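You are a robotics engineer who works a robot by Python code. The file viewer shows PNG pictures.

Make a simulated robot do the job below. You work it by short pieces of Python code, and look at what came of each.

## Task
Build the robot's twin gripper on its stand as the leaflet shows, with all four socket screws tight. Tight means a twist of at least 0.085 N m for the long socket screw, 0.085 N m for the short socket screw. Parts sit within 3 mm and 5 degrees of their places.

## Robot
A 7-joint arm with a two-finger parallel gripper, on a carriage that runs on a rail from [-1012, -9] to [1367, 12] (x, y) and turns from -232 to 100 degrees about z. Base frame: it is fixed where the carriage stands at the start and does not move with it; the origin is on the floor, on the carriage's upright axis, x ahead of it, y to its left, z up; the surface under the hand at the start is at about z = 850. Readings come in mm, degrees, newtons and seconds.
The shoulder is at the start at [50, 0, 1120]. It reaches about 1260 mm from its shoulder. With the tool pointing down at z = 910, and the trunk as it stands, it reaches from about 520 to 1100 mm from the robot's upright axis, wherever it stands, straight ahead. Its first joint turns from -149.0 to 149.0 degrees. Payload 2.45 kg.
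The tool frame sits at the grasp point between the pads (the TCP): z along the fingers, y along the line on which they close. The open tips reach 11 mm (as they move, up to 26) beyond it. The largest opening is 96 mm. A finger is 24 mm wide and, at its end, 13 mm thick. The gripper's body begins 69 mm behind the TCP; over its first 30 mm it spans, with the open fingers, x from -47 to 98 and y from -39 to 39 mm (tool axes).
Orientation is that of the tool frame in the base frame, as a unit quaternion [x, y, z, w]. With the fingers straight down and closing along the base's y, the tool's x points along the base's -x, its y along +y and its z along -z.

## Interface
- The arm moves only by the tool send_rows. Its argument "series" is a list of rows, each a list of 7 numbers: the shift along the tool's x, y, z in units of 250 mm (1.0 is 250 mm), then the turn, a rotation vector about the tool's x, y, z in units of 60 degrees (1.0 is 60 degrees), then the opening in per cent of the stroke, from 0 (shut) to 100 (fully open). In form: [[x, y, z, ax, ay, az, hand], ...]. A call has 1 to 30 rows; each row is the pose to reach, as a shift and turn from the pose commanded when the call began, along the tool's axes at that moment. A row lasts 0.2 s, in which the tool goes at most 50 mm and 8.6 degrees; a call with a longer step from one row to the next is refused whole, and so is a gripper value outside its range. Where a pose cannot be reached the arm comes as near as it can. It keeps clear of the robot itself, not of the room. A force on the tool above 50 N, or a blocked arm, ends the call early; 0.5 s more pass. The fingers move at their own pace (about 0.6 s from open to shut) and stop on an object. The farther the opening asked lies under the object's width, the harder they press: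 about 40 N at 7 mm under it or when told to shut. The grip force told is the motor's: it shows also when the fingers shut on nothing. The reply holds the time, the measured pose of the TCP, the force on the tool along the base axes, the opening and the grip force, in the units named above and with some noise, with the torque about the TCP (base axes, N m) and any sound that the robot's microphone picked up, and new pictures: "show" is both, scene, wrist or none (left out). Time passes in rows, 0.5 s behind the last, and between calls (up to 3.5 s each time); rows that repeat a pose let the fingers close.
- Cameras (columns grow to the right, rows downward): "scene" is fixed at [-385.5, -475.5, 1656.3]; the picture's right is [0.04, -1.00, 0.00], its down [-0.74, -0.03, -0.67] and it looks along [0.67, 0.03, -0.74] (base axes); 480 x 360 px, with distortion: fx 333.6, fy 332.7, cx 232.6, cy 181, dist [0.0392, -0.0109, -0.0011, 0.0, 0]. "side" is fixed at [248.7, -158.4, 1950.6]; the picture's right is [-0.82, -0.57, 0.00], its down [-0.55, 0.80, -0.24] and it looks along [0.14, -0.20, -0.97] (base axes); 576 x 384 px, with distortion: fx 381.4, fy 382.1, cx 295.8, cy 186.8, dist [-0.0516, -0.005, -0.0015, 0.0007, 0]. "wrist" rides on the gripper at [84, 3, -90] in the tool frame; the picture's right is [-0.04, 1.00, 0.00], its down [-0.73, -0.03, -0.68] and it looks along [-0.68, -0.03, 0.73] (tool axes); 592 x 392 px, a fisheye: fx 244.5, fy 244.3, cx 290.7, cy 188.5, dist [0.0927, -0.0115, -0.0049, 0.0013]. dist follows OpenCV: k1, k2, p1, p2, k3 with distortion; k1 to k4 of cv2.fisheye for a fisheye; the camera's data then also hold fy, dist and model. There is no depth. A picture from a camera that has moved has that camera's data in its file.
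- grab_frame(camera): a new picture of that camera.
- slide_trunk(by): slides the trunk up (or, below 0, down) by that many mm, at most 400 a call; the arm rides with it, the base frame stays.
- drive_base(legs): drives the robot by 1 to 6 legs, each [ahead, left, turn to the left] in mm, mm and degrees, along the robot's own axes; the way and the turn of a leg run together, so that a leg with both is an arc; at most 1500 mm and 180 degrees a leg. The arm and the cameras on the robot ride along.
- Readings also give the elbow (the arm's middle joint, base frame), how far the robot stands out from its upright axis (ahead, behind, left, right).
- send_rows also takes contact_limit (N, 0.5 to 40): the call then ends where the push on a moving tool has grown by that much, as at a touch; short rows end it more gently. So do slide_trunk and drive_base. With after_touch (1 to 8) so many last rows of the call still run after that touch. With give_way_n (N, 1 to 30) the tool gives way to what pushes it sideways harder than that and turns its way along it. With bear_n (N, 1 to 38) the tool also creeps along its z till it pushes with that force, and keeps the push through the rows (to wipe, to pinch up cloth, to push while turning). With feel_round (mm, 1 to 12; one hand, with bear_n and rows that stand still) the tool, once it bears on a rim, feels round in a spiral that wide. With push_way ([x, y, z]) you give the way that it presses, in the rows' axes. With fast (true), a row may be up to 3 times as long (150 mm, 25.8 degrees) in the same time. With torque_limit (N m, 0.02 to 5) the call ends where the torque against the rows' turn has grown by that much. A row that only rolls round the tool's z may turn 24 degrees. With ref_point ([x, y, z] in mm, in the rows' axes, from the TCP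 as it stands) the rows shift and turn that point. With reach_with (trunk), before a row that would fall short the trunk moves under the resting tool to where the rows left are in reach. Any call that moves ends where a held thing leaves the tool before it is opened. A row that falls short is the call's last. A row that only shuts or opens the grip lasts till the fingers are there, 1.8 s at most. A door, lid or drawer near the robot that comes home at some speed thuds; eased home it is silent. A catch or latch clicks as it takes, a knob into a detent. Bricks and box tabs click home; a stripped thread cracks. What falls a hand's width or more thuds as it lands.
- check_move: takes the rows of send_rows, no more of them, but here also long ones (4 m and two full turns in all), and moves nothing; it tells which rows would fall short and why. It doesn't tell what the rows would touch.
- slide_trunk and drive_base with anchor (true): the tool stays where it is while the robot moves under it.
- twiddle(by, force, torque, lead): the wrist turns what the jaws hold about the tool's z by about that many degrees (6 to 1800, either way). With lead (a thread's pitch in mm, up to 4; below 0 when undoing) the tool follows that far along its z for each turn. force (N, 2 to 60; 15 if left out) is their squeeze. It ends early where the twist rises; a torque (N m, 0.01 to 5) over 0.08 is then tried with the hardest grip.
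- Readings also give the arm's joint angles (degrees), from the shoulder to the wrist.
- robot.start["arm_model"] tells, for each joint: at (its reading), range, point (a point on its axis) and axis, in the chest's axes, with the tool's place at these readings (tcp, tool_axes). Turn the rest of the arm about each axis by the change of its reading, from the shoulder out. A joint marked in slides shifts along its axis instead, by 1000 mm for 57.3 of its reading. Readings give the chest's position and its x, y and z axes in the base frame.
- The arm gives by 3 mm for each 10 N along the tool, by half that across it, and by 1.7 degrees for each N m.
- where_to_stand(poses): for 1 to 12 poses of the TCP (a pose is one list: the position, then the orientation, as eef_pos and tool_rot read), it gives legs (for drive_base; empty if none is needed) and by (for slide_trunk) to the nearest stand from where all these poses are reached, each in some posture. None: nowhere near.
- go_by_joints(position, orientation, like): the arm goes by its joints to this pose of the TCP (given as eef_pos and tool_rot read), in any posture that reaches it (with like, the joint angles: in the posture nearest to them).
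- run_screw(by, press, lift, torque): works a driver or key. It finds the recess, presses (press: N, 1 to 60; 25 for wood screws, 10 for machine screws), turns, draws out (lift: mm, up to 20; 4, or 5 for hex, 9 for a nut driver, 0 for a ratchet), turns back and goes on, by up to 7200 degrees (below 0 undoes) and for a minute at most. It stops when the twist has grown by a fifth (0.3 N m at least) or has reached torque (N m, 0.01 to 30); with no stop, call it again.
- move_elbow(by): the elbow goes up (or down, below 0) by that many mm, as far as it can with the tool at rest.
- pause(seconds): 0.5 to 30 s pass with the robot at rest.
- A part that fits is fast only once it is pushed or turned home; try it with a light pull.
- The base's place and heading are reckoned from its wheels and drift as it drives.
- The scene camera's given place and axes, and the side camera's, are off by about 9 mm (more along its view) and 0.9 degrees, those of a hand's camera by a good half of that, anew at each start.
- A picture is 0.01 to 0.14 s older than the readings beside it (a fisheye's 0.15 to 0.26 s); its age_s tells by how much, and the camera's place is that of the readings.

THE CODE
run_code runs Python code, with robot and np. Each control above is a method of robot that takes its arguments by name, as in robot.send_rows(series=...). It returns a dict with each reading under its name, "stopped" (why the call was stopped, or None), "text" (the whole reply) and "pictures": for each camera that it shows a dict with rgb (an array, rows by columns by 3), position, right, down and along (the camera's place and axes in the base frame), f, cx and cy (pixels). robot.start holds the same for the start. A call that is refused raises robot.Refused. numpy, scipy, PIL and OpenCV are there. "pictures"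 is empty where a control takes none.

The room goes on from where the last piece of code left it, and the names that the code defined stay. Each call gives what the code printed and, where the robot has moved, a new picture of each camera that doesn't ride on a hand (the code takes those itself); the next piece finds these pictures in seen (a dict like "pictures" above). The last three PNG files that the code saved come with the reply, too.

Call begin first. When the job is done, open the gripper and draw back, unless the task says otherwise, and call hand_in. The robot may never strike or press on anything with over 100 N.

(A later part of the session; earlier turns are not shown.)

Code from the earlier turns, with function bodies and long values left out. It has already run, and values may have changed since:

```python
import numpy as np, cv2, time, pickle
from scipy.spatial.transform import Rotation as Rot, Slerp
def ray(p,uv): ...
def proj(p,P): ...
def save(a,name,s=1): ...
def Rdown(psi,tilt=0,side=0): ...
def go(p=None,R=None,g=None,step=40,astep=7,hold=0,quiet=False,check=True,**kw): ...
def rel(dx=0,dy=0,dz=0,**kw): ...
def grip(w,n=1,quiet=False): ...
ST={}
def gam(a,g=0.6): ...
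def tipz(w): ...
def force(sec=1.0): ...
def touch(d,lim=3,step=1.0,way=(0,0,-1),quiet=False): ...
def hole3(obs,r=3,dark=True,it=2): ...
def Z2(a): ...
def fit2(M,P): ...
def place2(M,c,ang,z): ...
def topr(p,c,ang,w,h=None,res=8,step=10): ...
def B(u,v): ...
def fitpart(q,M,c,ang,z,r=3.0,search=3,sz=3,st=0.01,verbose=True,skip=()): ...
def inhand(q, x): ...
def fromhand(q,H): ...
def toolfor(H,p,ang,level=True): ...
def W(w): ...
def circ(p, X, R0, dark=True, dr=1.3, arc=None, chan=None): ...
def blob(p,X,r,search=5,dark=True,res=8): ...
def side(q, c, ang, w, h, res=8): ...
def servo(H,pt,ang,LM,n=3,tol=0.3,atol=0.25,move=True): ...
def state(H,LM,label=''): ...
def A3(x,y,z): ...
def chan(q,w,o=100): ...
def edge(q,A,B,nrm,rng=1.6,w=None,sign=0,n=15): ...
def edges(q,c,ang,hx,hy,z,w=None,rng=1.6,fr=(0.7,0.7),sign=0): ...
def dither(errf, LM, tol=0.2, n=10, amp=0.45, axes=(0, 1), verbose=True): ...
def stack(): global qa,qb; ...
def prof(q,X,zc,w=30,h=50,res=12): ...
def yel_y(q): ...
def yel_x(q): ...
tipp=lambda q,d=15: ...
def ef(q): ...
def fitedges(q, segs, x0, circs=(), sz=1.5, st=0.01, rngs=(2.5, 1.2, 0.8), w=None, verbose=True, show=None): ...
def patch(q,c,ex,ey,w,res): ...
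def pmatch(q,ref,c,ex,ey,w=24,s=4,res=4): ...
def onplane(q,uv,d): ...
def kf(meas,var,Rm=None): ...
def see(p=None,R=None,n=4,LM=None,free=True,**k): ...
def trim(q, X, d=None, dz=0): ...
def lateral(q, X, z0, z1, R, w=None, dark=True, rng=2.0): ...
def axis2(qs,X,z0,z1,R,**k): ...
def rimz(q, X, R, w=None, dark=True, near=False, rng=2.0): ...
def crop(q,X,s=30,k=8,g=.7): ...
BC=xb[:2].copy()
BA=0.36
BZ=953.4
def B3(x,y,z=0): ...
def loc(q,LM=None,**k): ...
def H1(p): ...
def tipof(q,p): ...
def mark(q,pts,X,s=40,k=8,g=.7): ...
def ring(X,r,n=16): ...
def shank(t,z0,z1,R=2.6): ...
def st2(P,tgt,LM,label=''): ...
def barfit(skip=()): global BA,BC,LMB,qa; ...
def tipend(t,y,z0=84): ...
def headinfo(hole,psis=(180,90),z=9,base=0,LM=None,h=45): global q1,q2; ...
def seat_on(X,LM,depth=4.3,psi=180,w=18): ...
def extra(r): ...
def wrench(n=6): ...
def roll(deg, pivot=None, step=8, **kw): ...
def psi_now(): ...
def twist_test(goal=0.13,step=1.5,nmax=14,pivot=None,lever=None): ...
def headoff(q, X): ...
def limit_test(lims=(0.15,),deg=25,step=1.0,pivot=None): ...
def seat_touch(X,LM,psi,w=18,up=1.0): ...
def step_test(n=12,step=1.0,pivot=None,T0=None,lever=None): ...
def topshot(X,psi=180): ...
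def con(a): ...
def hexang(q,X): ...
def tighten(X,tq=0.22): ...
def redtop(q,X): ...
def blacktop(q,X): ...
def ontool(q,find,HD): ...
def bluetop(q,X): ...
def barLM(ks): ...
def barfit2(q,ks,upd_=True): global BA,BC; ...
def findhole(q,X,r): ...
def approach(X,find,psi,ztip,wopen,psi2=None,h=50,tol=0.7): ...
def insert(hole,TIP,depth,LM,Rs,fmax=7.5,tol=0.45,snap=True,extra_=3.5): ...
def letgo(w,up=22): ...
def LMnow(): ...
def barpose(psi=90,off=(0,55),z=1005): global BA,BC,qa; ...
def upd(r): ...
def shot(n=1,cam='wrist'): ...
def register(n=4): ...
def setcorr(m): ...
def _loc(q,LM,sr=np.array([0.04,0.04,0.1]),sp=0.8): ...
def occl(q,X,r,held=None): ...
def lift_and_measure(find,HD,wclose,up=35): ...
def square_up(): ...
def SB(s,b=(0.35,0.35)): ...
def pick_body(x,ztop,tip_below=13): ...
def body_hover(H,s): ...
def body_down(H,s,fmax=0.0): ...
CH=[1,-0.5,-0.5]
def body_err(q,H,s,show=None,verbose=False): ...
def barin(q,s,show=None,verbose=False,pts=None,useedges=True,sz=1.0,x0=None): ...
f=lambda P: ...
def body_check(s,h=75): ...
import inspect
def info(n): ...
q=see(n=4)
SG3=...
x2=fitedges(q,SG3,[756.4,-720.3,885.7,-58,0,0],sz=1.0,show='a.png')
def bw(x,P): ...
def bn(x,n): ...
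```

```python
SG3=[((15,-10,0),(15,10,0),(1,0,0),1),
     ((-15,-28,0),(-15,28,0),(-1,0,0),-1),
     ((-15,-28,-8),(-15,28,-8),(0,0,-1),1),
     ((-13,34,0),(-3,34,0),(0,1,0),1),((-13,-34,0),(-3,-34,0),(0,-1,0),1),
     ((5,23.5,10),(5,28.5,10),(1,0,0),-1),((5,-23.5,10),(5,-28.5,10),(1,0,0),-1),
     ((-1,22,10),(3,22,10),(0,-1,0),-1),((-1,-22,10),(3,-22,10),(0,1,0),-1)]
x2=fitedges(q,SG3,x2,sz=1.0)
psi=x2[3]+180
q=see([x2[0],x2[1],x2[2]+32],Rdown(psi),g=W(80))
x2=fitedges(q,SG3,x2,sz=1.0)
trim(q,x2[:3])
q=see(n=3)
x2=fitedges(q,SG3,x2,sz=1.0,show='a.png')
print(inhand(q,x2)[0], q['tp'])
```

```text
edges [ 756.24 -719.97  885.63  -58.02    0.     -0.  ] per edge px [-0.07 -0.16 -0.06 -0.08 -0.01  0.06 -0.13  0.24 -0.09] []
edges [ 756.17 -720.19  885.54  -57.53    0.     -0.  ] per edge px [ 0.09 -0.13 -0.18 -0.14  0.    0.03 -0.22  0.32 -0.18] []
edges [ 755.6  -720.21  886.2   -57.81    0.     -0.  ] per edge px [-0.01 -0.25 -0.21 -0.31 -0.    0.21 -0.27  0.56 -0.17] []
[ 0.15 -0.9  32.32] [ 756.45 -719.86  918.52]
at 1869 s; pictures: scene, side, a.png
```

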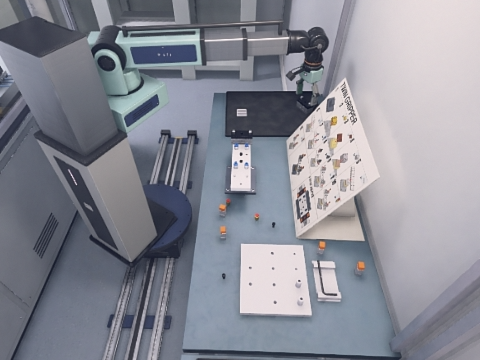

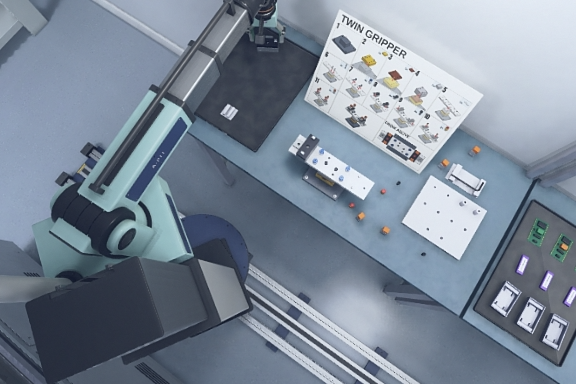

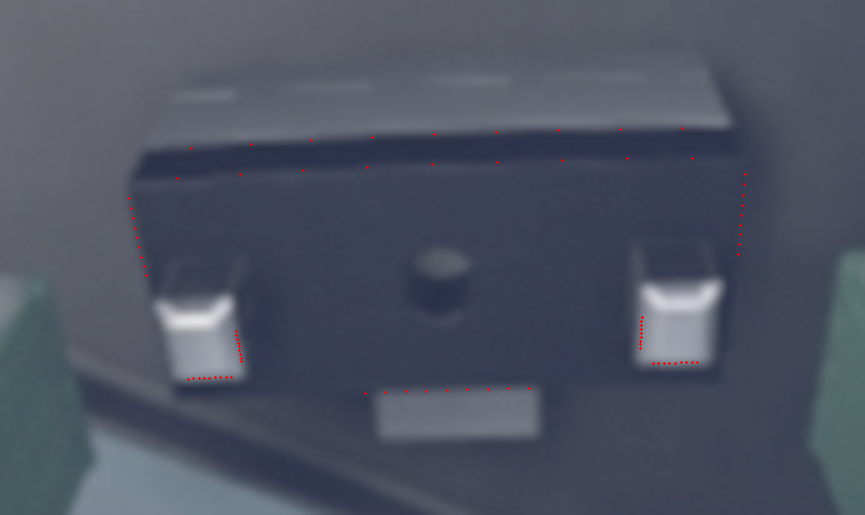

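```python
trim(q,x2[:3]); q=see(n=2)
d=q['tp'][2]-(885.8-13+tipz(68))
hit=touch(d,2.5)
q=see(n=3); print(hit,q['tp'])
xx=fitedges(q,SG3,x2,sz=1.0,show='a.png')
H0=inhand(q,xx); print('before grip',H0[0])
```

```text
t1875 pos [754.5, -721.0, 894.3] psi 121.6 z [-0.002, 0.001] F [-0.4, 0.0, -0.8] T [-0.04, -0.01, -0.05] w 79.7 0.1 | []
False [ 755.68 -720.2   893.8 ]
edges [ 756.07 -719.93  886.77  -57.91    0.      0.  ] per edge px [-0.   -0.2  -0.39  0.09  0.01  0.23 -0.23  0.41 -0.19] []
before grip [0.02 0.47 7.03]
at 1876 s; pictures: scene, side, a.png
```

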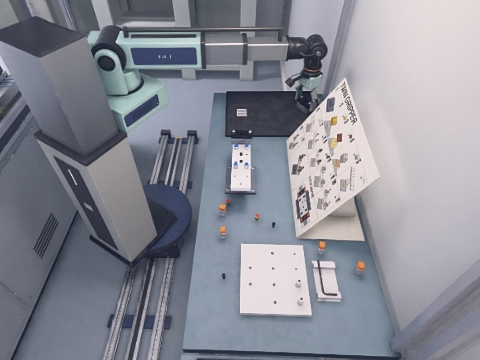

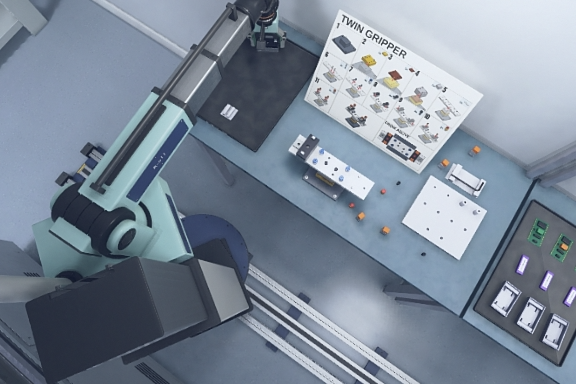

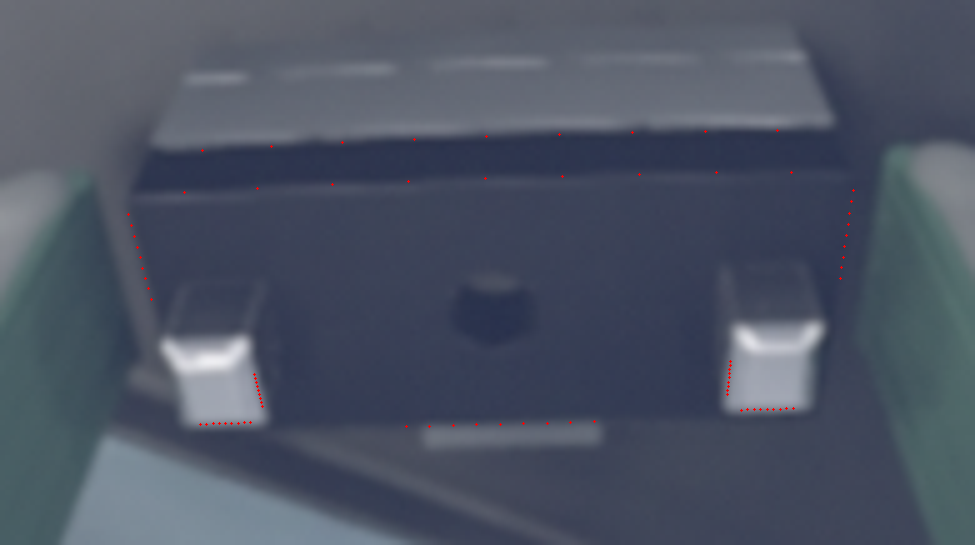

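```python
grip(61,3)
rel(dz=6,step=3,quiet=True); rel(dz=24,step=10,quiet=True)
q=see(n=4)
p,a=fromhand(q,H0)
xx=fitedges(q,SG3,np.r_[p,a,0,0],sz=0.5,show='a.png')
H2=inhand(q,xx); print('in hand',H2[0],H2[1],force())
```

```text
t1877 pos [754.5, -720.8, 894.7] psi 122.1 z [0.002, -0.001] F [0.3, -0.2, 0.5] T [0.02, 0.02, -0.01] w 68.1 39.6 | ['mean force: [-0.04, 0.24, 0.93]']
edges [ 755.25 -719.75  917.09  -57.86    0.     -0.  ] per edge px [-0.06 -0.09 -0.29 -0.08  0.05  0.33 -0.17  0.44 -0.45] []
in hand [ 0.25 -0.11  7.31] [[-1. -0. -0.]
 [-0.  1. -0.]
 [ 0. -0. -1.]] [-0.2  -0.06 -1.86]
at 1881 s; pictures: scene, side, a.png
```

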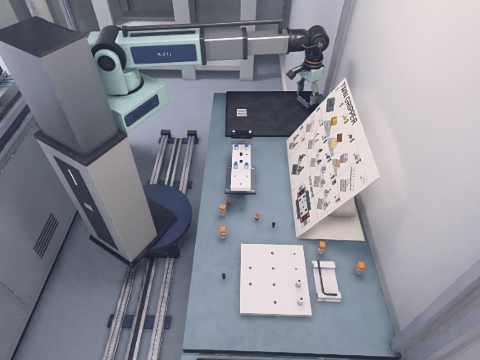

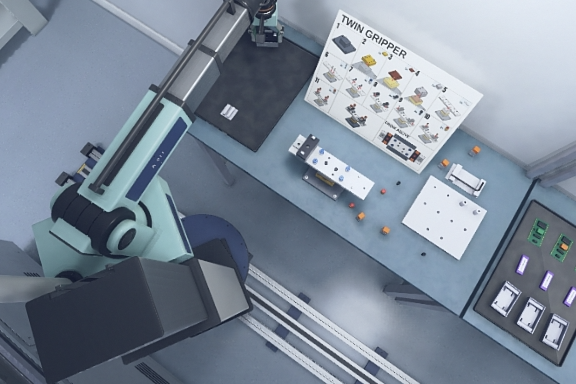

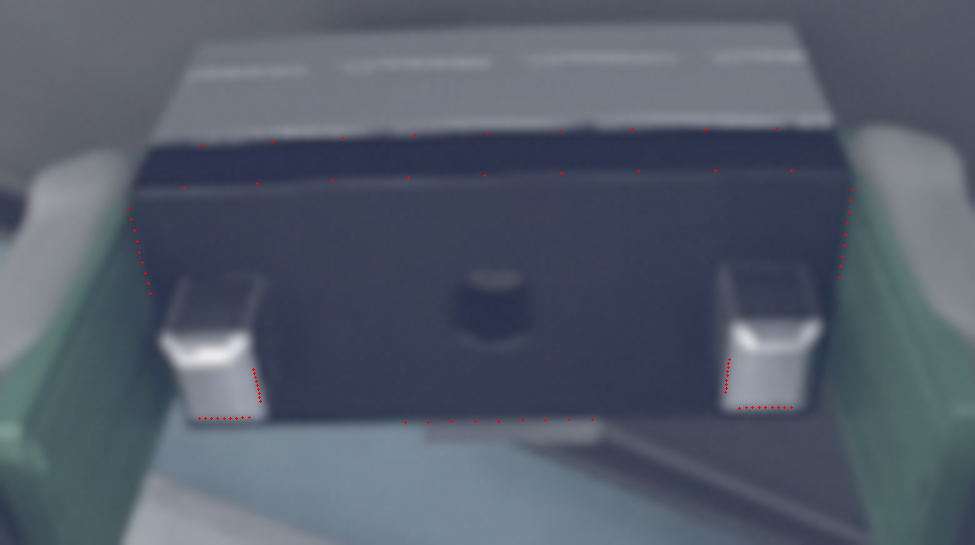

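```python
go([740,-690,1070],quiet=True)
go([620,-530,1075],Rdown(90),quiet=True)
print(robot.start.keys() if False else '', ST['r'].get('joints',None), [k for k in ST['r']])
pt,Rt=toolfor(H2,B3(-78,0,32+30),BA+180)
print(pt,psi_now())
go([pt[0],pt[1],1075],Rt)
print(ST['r']['text'][-700:])
```

```text
None ['stopped', 'text', 'time', 'eef_pos', 'tool_rot', 'wrist_force', 'wrist_torque', 'grip_width', 'grasp_force', 'joint angles', 'elbow', "joints allow a turn about the tool's z of", 'trunk travel left (down, up)', 'robot x, y, heading', 'stands out', 'chest position', 'chest axes', 'pictures']
[ 273.7  -472.8  1022.71] 90.14091431082153
t1888 pos [272.9, -471.6, 1077.5] psi 0.6 z [0.0, -0.002] F [1.4, 1.0, -2.6] T [-0.03, 0.03, -0.02] w 68.1 39.2 | []
time: 1888.4
eef_pos: [272.9, -471.6, 1077.5]
tool_rot: [1.0, 0.005, 0.0, 0.001]
wrist_force: [1.4, 1.0, -2.6]
wrist_torque: [-0.03, 0.03, -0.02]
grip_width: 68.1
grasp_force: 39.2
joint angles: [102.2, 105.7, 5.2, 5.2, 0.1, -105.7, 46.2]
elbow: [340.6, -398.1, 1266.8]
joints allow a turn about the tool's z of: [120.0, -210.0]
trunk travel left (down, up): [-625.0, 85.0]
robot x, y, heading: [650.3, 8.7, -31.0]
stands out: [853.0, 1663.0, 586.0, 1082.0]
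chest position: [652.5, 5.5, 1119.7]
chest axes: [[0.8578, -0.5139, 0.0], [0.5139, 0.8578, 0.0001], [0.0, -0.0001, 1.0]]
at 1888 s; pictures: scene, side
```

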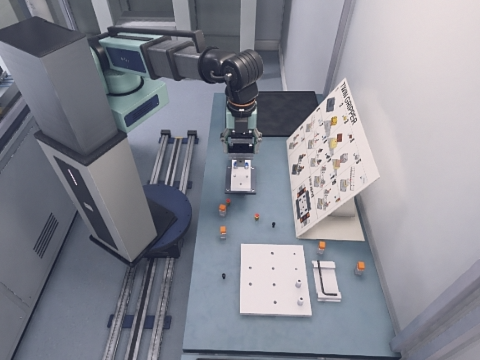

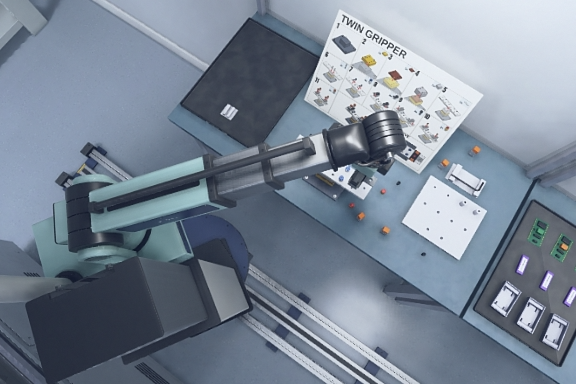

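```python
q=see([pt[0],pt[1],1030],Rt,n=4)
save(gam(q['rgb']),'a.png',2)
FP=[((a,b,19.05),2.01) for a in (42,-42) for b in (16,-16)]
try:
    xb=barin(q,-1,show='b.png',verbose=True,pts=FP,useedges=False)
    print(xb)
except Exception as ex:
    import traceback; traceback.print_exc()
print(q['tp'])
```

```text
<string>:27: RuntimeWarning: invalid value encountered in scalar divide
Traceback (most recent call last):
  File "code113", line 5, in <module>
    xb=barin(q,-1,show='b.png',verbose=True,pts=FP,useedges=False)
  File "code100", line 13, in barin
    Y=findhole(q,f(x,X),r)
  File "code86", line 5, in findhole
    Y=bluetop(q,X)[0]; return Y if np.linalg.norm(Y-X)<3 else None
      ~~~~~~~^^^^^
  File "code80", line 5, in bluetop
    Y3,R,e=circ(b,Y2,2.0,dr=0.8)
           ~~~~^^^^^^^^^^^^^^^^^
  File "<string>", line 14, in circ
ValueError: Residuals are not finite in the initial point.
[ 273.23 -474.09 1031.96]
at 1890 s; pictures: scene, side, a.png
```

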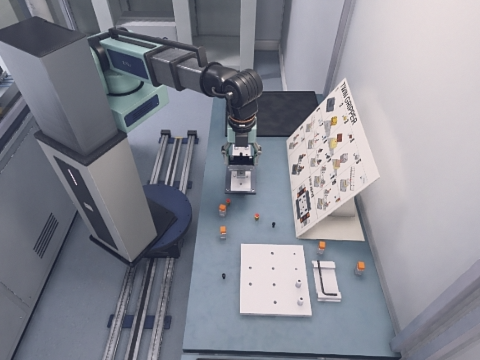

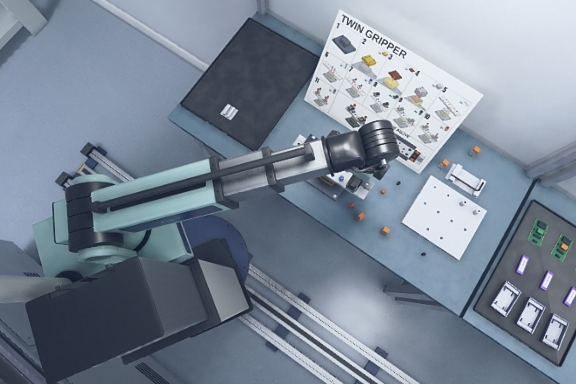

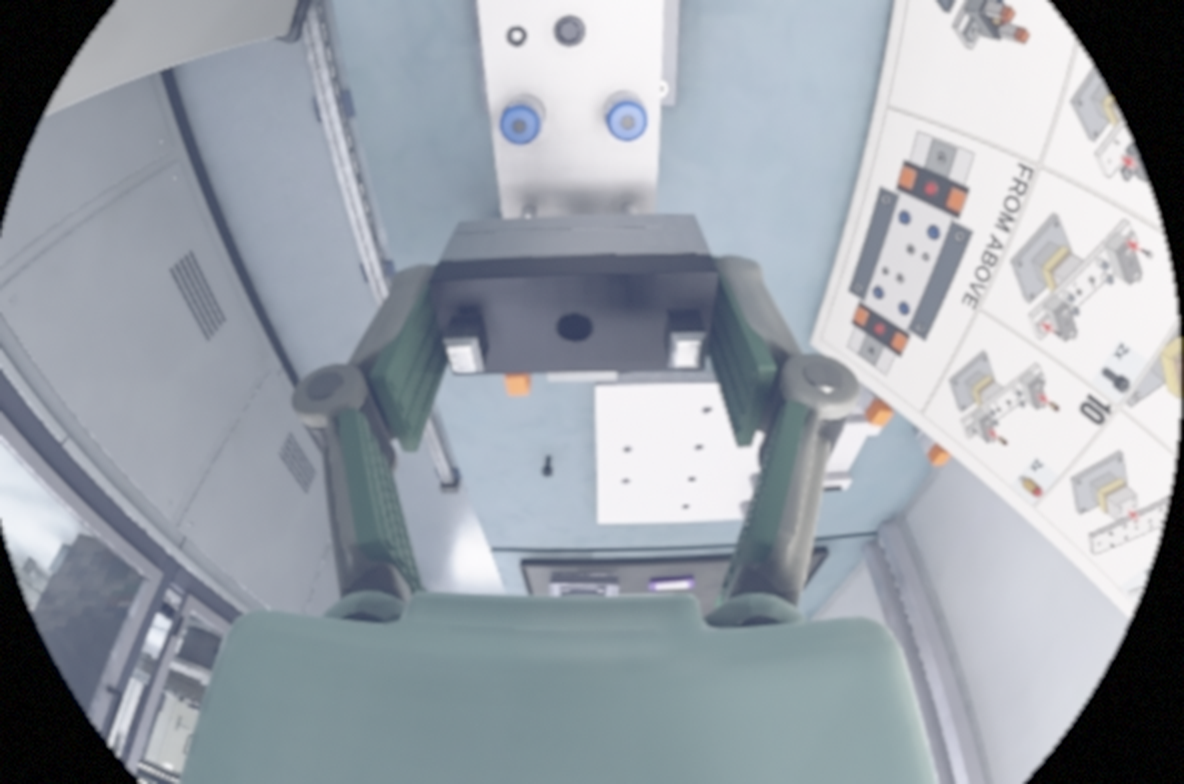

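```python
from scipy.optimize import least_squares
def bar2(q,s=-1,xr=(35,60),show=None,verbose=True,x0=None,sz=0.7):
    x=np.array([BC[0],BC[1],BZ,BA],float) if x0 is None else np.array(x0,float)
    f=lambda x,P: x[:3]+Rot.from_euler('z',x[3],degrees=True).apply(np.array(P,float))
    for rng in (3.5,1.5):
        E=[];Pp=[]
        for sy in (1,-1):
            A=(s*xr[0],sy*28,0);Bq=(s*xr[1],sy*28,0)
            nw=Rot.from_euler('z',x[3],degrees=True).apply([0,sy,0])
            Aw,Bw=f(x,A),f(x,Bq)
            o=edge(q,Aw,Bw,nw,rng=rng,w=CH,sign=-1,n=9)
            if o[1]<0.5:
                for t,oo in zip(np.linspace(0,1,9),o[2]):
                    E.append((sy,ray(q,proj(q,Aw+(Bw-Aw)*t+nw*oo))))
        for b in (16,-16):
            X=f(x,(s*42,b,19.05)); Y=bluetop(q,X)[0]
            Pp.append(((s*42,b,19.05),proj(q,Y)))
        def res(y):
            r=[]
            for sy,d in E:
                d=np.array(d).ravel(); C=q['position']; t=(y[2]-C[2])/d[2]; Xw=C+t*d
                l=Rot.from_euler('z',-y[3],degrees=True).apply(Xw-y[:3])
                r.append((l[1]-sy*28)*1.5*0.5)
            for P,uv in Pp: r+=list(np.ravel(proj(q,f(y,P))-uv)*1.5)
            r.append((y[2]-BZ)/sz*0.3)
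            return np.array(r)
        sol=least_squares(res,x,loss='cauchy',f_scale=1.0); x=sol.x
    if verbose: print('bar',x.round(2),'nE',len(E),'res',np.round(sol.fun[-5:],2),np.round(np.std(sol.fun[:-5]),2))
    if show: save(mark(q,np.array([f(x,P) for P,_ in Pp]+[f(x,(s*xx_,sy*28,0)) for xx_ in np.linspace(*xr,5) for sy in(1,-1)]),f(x,(s*55,0,10)),s=75,k=6),show)
    return x
xb=bar2(q,show='a.png')
p,a=fromhand(q,H2)
xx=fitedges(q,SG3,np.r_[p,a,0,0],sz=0.3,show='b.png')
print(inhand(q,xx)[0])
def err2(q,H,**k):
    x=bar2(q,**k); p,a=fromhand(q,H)
    t=x[:3]+Rot.from_euler('z',x[3],degrees=True).apply([-78,0,32])
    return np.r_[t-p,(x[3]+180-a+180)%360-180]
print(err2(q,H2))
```

```text
bar [ 352.24 -473.2   954.51    0.57] nE 18 res [-0.28 -0.04  0.37  0.06  0.47] 0.29
edges [ 275.24 -474.78 1026.81 -179.2    -0.     -0.  ] per edge px [-0.39  1.14  0.13 -0.43  1.32 -0.11  0.03  0.25 -0.08] []
[1.99 0.7  5.16]
bar [ 352.24 -473.2   954.51    0.57] nE 18 res [-0.28 -0.04  0.37  0.06  0.47] 0.29
[  0.75   0.02 -38.14  -0.22]
at 1890 s; pictures: a.png, b.png
```

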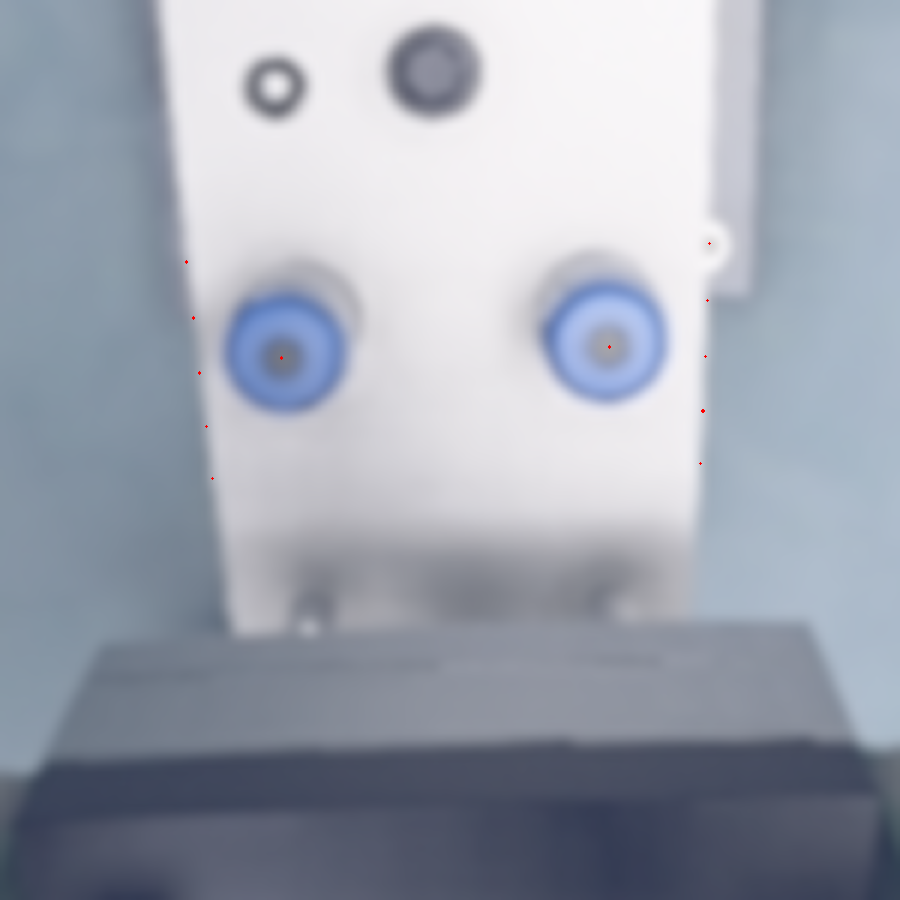

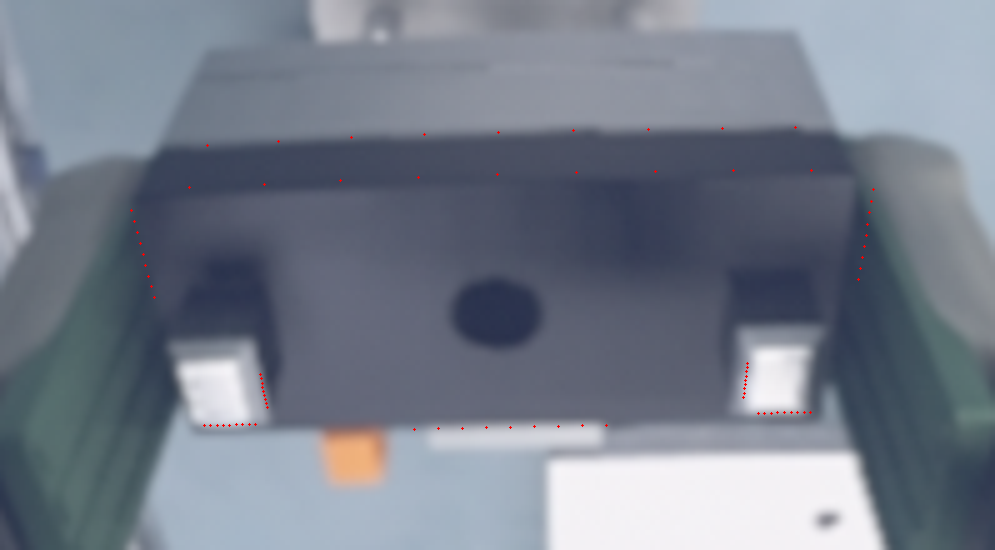

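```python
H2b=(np.array([-0.05,-0.11,7.65]),H2[1])
e=err2(q,H2b,verbose=False); print(e)
go(ST['p']+np.r_[e[0],e[1],e[2]+10],Rot.from_euler('z',e[3],degrees=True)*ST['R'],step=6,hold=1,quiet=True)
for i in range(5):
    q=see(n=3); e=err2(q,H2b); print('err',e.round(2),ST['r']['eef_pos'])
    if np.hypot(*e[:2])<0.45 and abs(e[3])<0.4: break
    go(ST['p']+np.r_[e[0],e[1],0],Rot.from_euler('z',e[3]*(abs(e[3])>0.3),degrees=True)*ST['R'],hold=1,quiet=True)
bar2(q,show='a.png')
```

```text
[  1.05   0.02 -37.8   -0.22]
bar [ 352.79 -472.58  953.66    0.62] nE 18 res [-0.12  0.01  0.19  0.    0.11] 0.11
err [  0.32  -0.21 -10.2    0.34] [274.4, -472.6, 1002.9]
bar [ 352.79 -472.58  953.66    0.62] nE 18 res [-0.12  0.01  0.19  0.    0.11] 0.11
at 1893 s; pictures: scene, side, a.png
```

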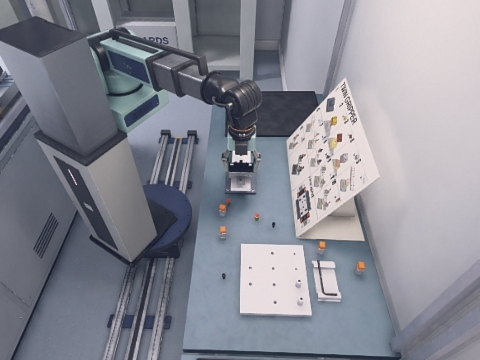

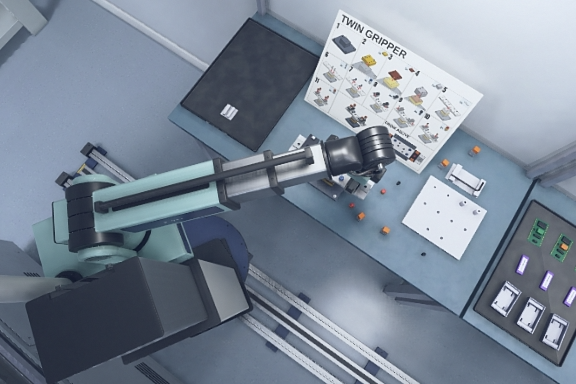

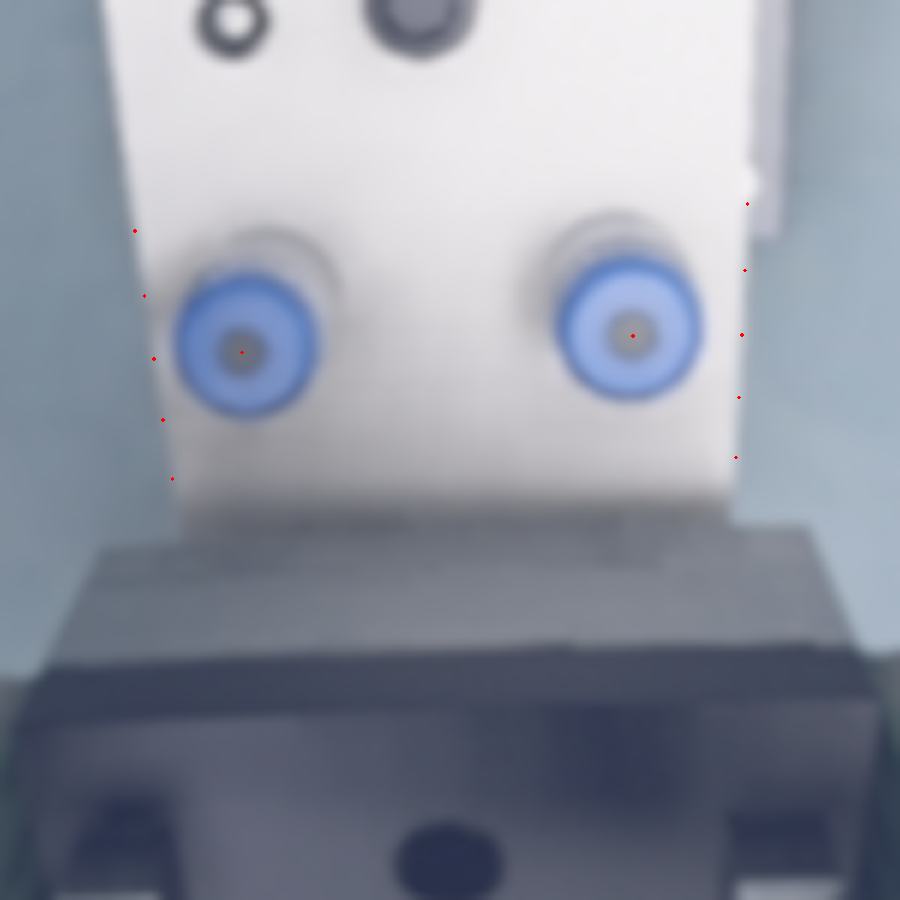

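```python
F0=force(1.0); print(F0)
for i in range(16):
    rel(dz=-0.9,quiet=True,hold=1)
    F=force(0.6)-F0
    q=see(n=2,free=False); e=err2(q,H2b,verbose=False)
    print('to go %.2f'%-e[2],e[[0,1,3]].round(2),'F',F.round(2),'z',ST['mp'][2])
    if e[2]>-0.1 or F[2]>2.2: break
    if np.hypot(*e[:2])>0.7: rel(dx=e[0]*0.8,dy=e[1]*0.8,quiet=True)
bar2(q,show='a.png')
```

```text
[-0.11 -0.1  -2.25]
to go 9.22 [ 0.35 -0.22  0.3 ] F [ 0.01 -0.02  0.17] z 1002.9
to go 8.57 [ 0.45 -0.16  0.4 ] F [ 0.22 -0.05  0.33] z 1001.1
to go 6.76 [ 0.47 -0.    0.4 ] F [-0.04 -0.04  0.18] z 1000.0
to go 6.32 [0.44 0.86 0.37] F [0.35 0.22 0.09] z 999.1
to go 6.31 [ 0.54 -0.99  0.41] F [ 0.32 -0.29  0.75] z 1000.3
to go 5.57 [0.59 0.07 0.39] F [ 0.04  0.57 -0.31] z 998.9
to go 4.29 [ 0.74 -0.58  0.44] F [-0.09 -0.27  0.46] z 997.9
to go 3.29 [0.27 0.4  0.35] F [-0.81  0.28  0.53] z 997.8
to go 2.10 [0.2  0.38 0.4 ] F [-0.62  0.41  0.79] z 995.6
to go 1.84 [0.09 0.37 0.45] F [-0.76  0.35  0.55] z 995.5
to go 1.40 [0.05 0.42 0.34] F [-0.39  0.42  0.78] z 994.1
to go 0.88 [0.01 0.41 0.45] F [-0.08 -0.36  3.24] z 993.9
bar [ 352.15 -472.87  953.99    0.67] nE 18 res [-0.06  0.09  0.05 -0.08  0.25] 0.17
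at 1915 s; pictures: scene, side, a.png
```

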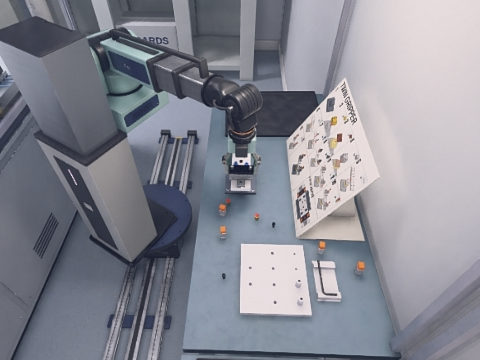

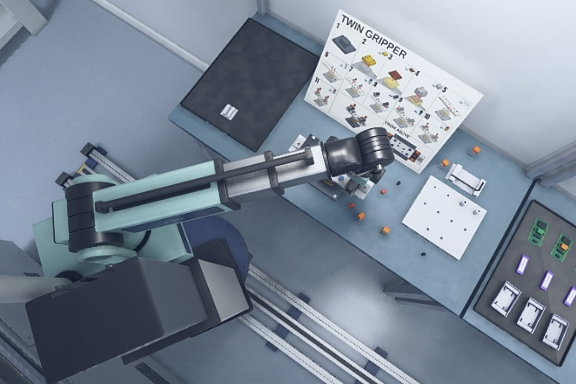

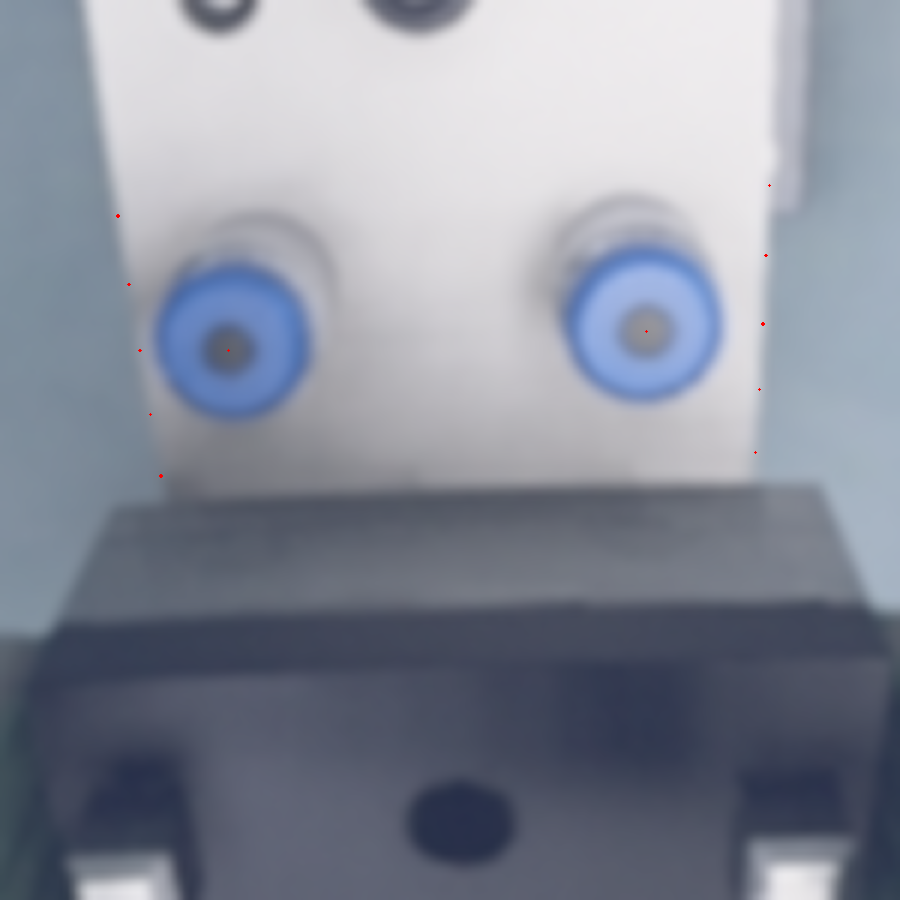

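```python
grip(80,3); rel(dz=8,step=4,quiet=True); rel(dz=50,step=15,quiet=True)
ST['held']=None
q=see(n=3); xb=bar2(q,show='a.png')
go([B3(-78,0)[0],B3(-78,0)[1],1075],Rdown(90),quiet=True)
print(ST['r']["joints allow a turn about the tool's z of"])
go(R=Rdown(170),quiet=True)
print(ST['r']["joints allow a turn about the tool's z of"],ST['r']['joint angles'])
```

```text
t1916 pos [274.8, -473.0, 992.8] psi 0.2 z [0.0, 0.0] F [0.2, 0.6, 0.8] T [0.01, -0.04, 0.03] w 79.7 0.1 | ['mean force: [-0.05, 0.0, 0.36]']
bar [ 352.39 -472.38  953.98    0.85] nE 18 res [-0.04  0.12 -0.02 -0.11  0.25] 0.27
[210.0, -130.0]
[290.0, -50.0] [102.0, 105.5, 5.2, 5.2, -0.1, -105.4, -123.0]
at 1926 s; pictures: scene, side, a.png
```

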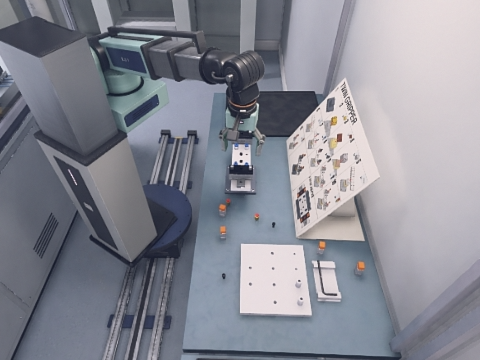

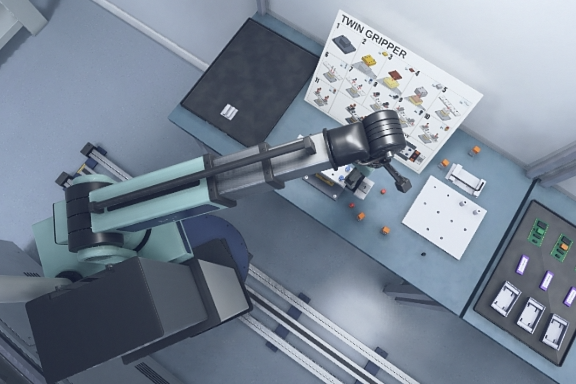

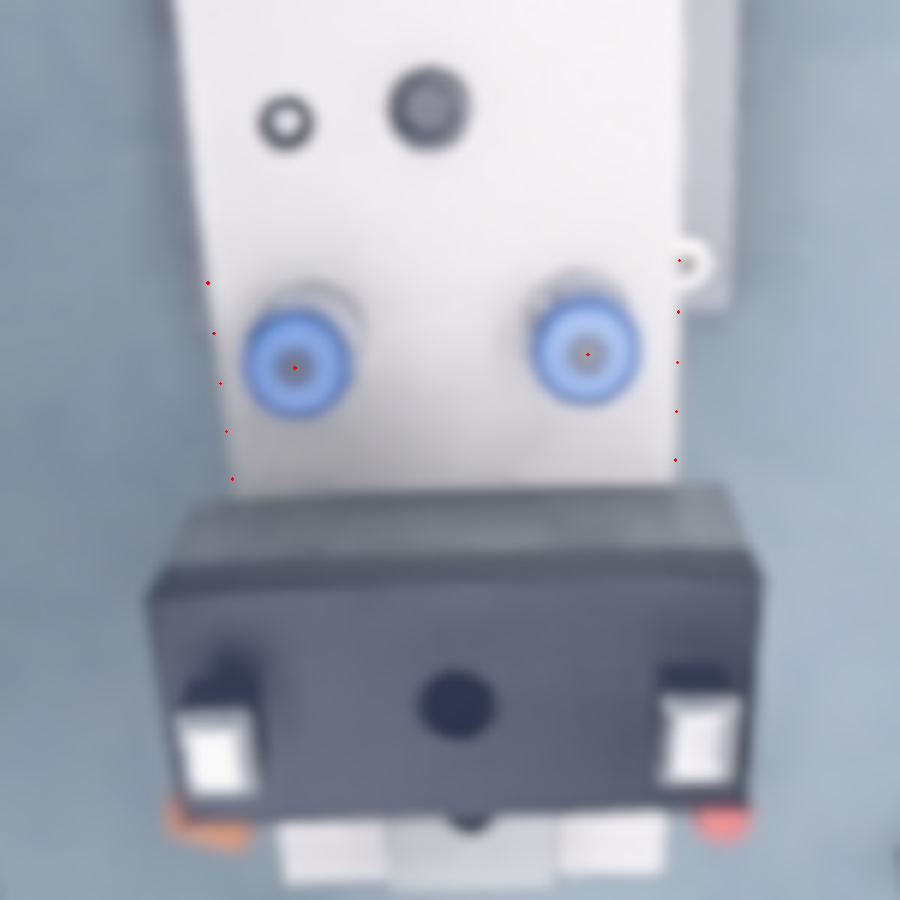

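```python
try:
    body_check(-1)
except Exception as ex:
    import traceback; traceback.print_exc()
q=shot(3); save(gam(q['rgb']),'a.png',2)
print(ST['p'],psi_now())
```

```text
bar [ 349.05 -471.97  955.6     0.61] edges px [-0.08 -0.31  0.07] pts [ 0.22 -0.15 -0.21  0.02]
edges [ 275.17 -473.66  985.36  180.08    0.     -0.  ] per edge px [-0.13  0.07  0.  ] [-0.    0.06]
body against bar [ 4.1 -0.9] 29.764109460174836 -0.536200425589243
[ 263.7  -473.61 1027.63] -179.40055041606922
at 1928 s; pictures: scene, side, b.png, a.png
```

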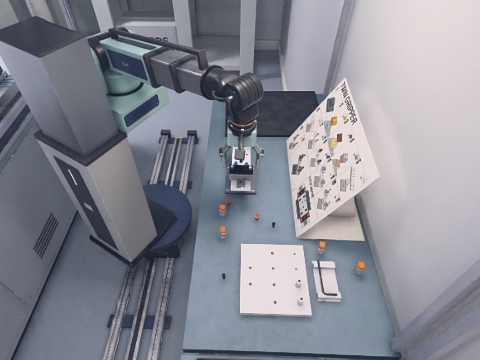

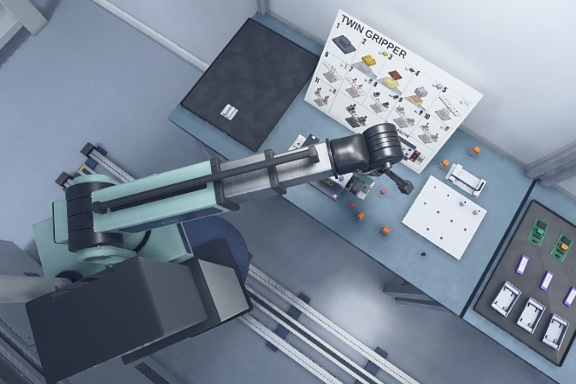

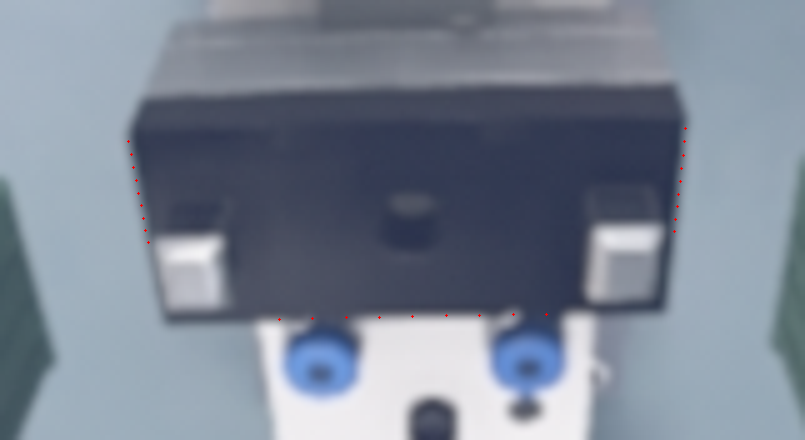

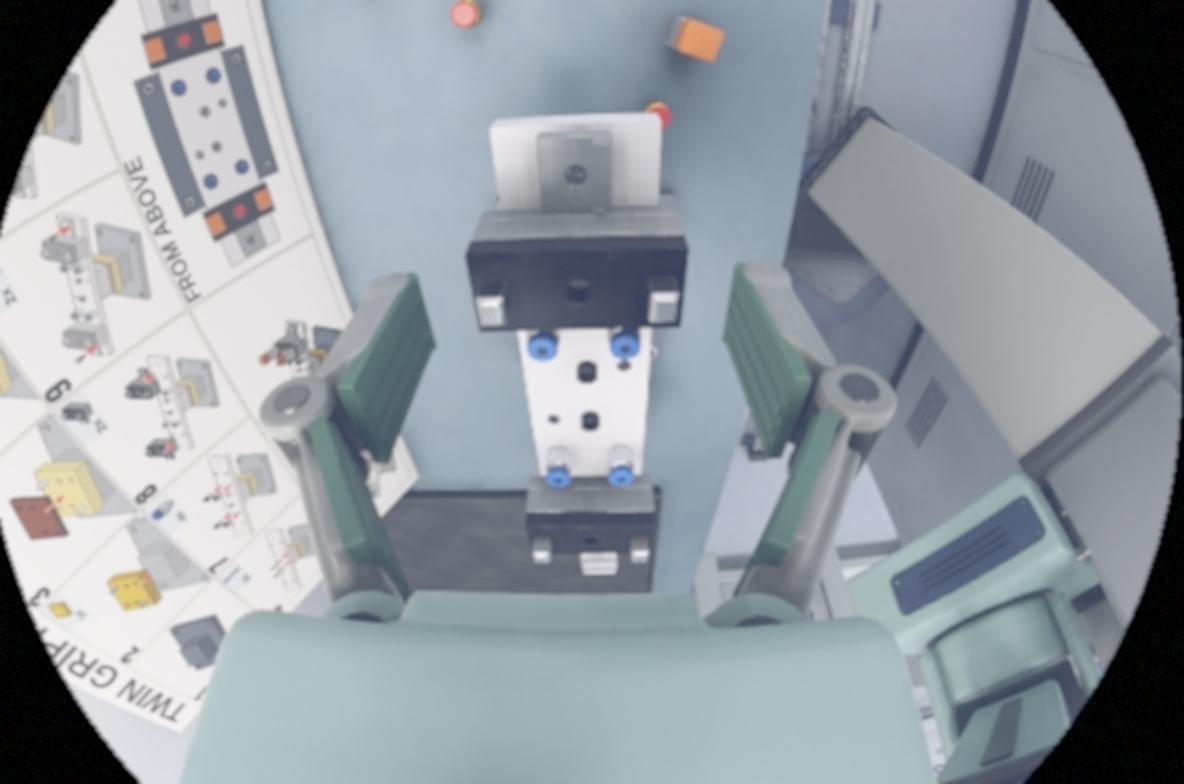

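```python
rel(dz=30,quiet=True)
go([B3(-78,60)[0],B3(-78,60)[1],1050],Rdown(90),quiet=True)
Rv=Rdown(90,tilt=0)
q=see(B3(-78,75,30),Rv,n=4)
save(gam(q['rgb']),'a.png',2)
save(side(q,B3(-78,28,10),BA,130,80,res=8),'b.png')
```

```text
at 1934 s; pictures: scene, side, a.png, b.png
```

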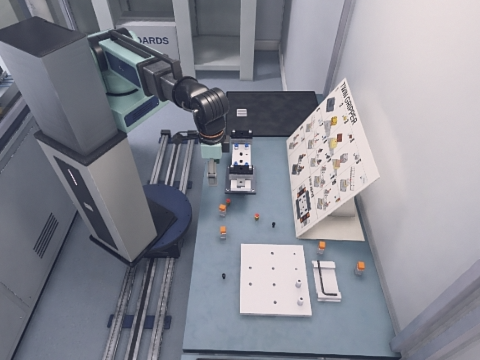

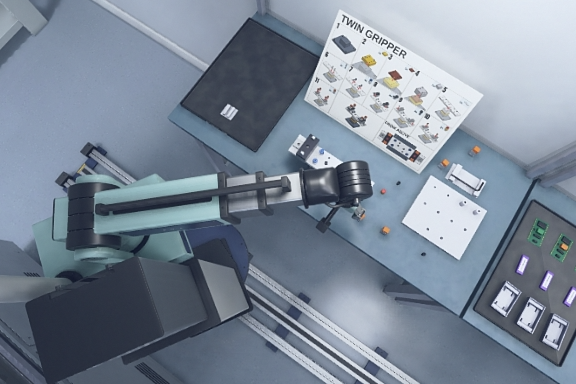

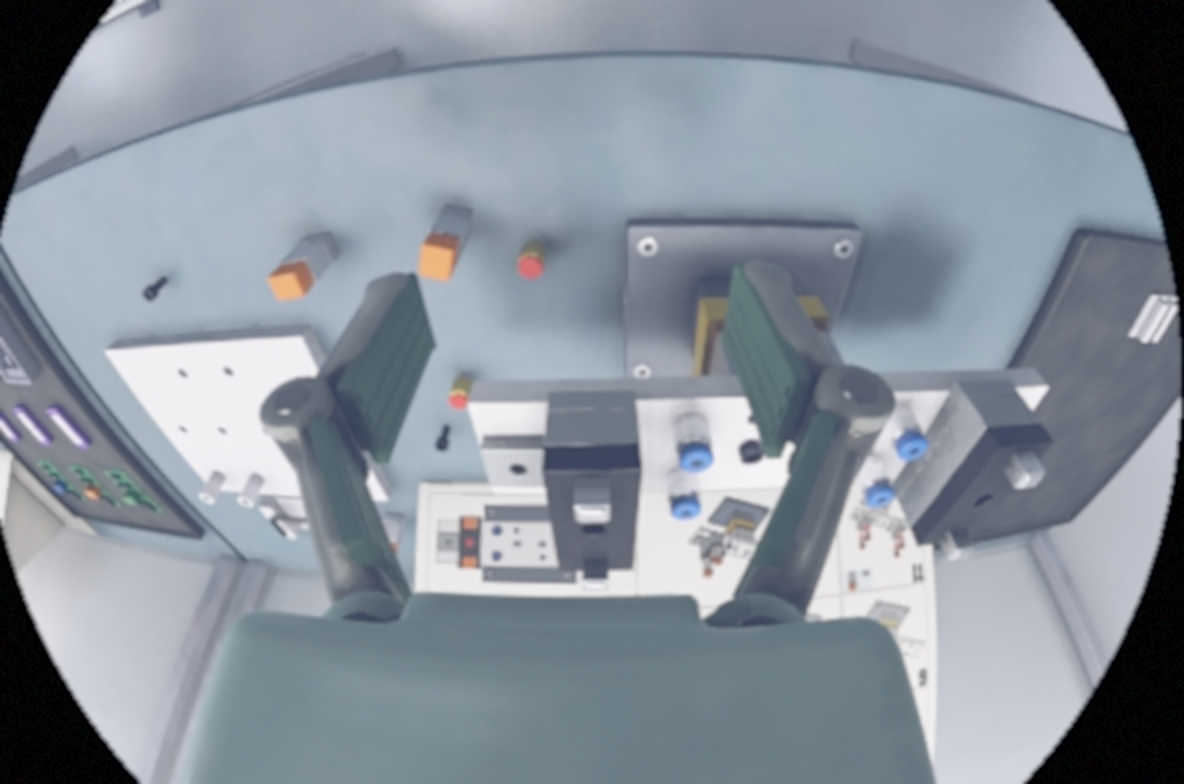

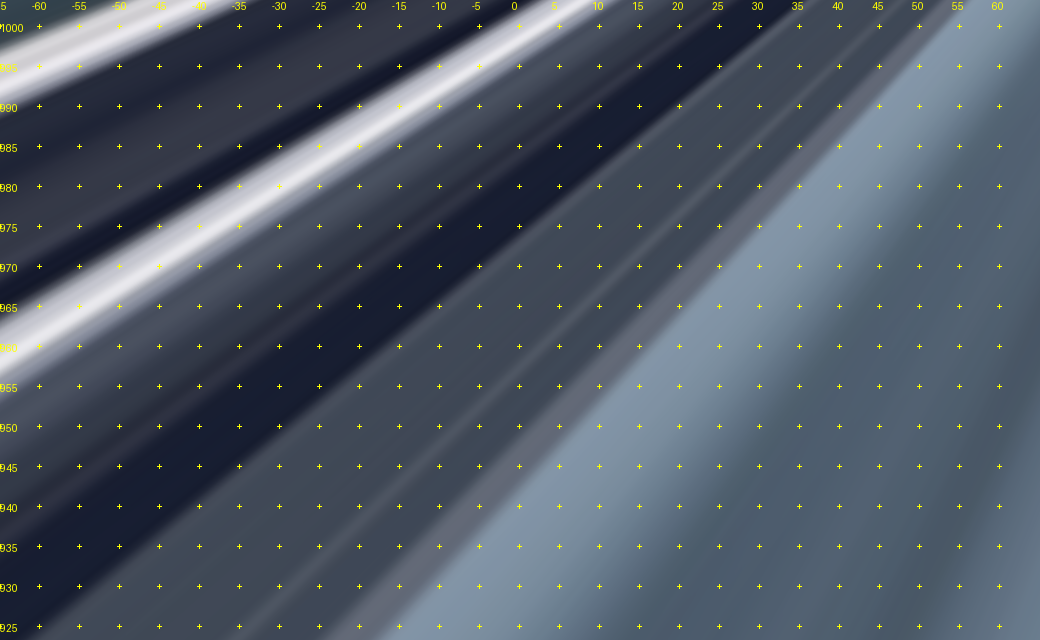

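```python
def outline(pairs,n=12):
    return np.vstack([np.linspace(B3(*a),B3(*b),n) for a,b in pairs])
prs=[((-122,28,0),(-95,28,0)),((-60,28,0),(-30,28,0)),((-122,28,0),(-122,-28,0)),((-122,28,-12),(-30,28,-12)),
 ((-93,34,32),(-63,34,32)),((-93,34,0),(-63,34,0)),((-93,34,0),(-93,34,32)),((-63,34,0),(-63,34,32)),((-93,34,32),(-93,-34,32)),((-63,34,32),(-63,-34,32)),
 ((-120,12,6),(-93,12,6)),((-120,12,0),(-93,12,0)),((-120,12,6),(-120,-12,6))]
P=np.vstack([outline(prs),ring(B3(-107,0,6),3.3),ring(B3(-42,16,19.05),2),ring(B3(-42,-16,19.05),2)])
save(mark(q,P,B3(-78,10,15),s=75,k=7),'a.png')
```

```text
at 1934 s; pictures: a.png
```

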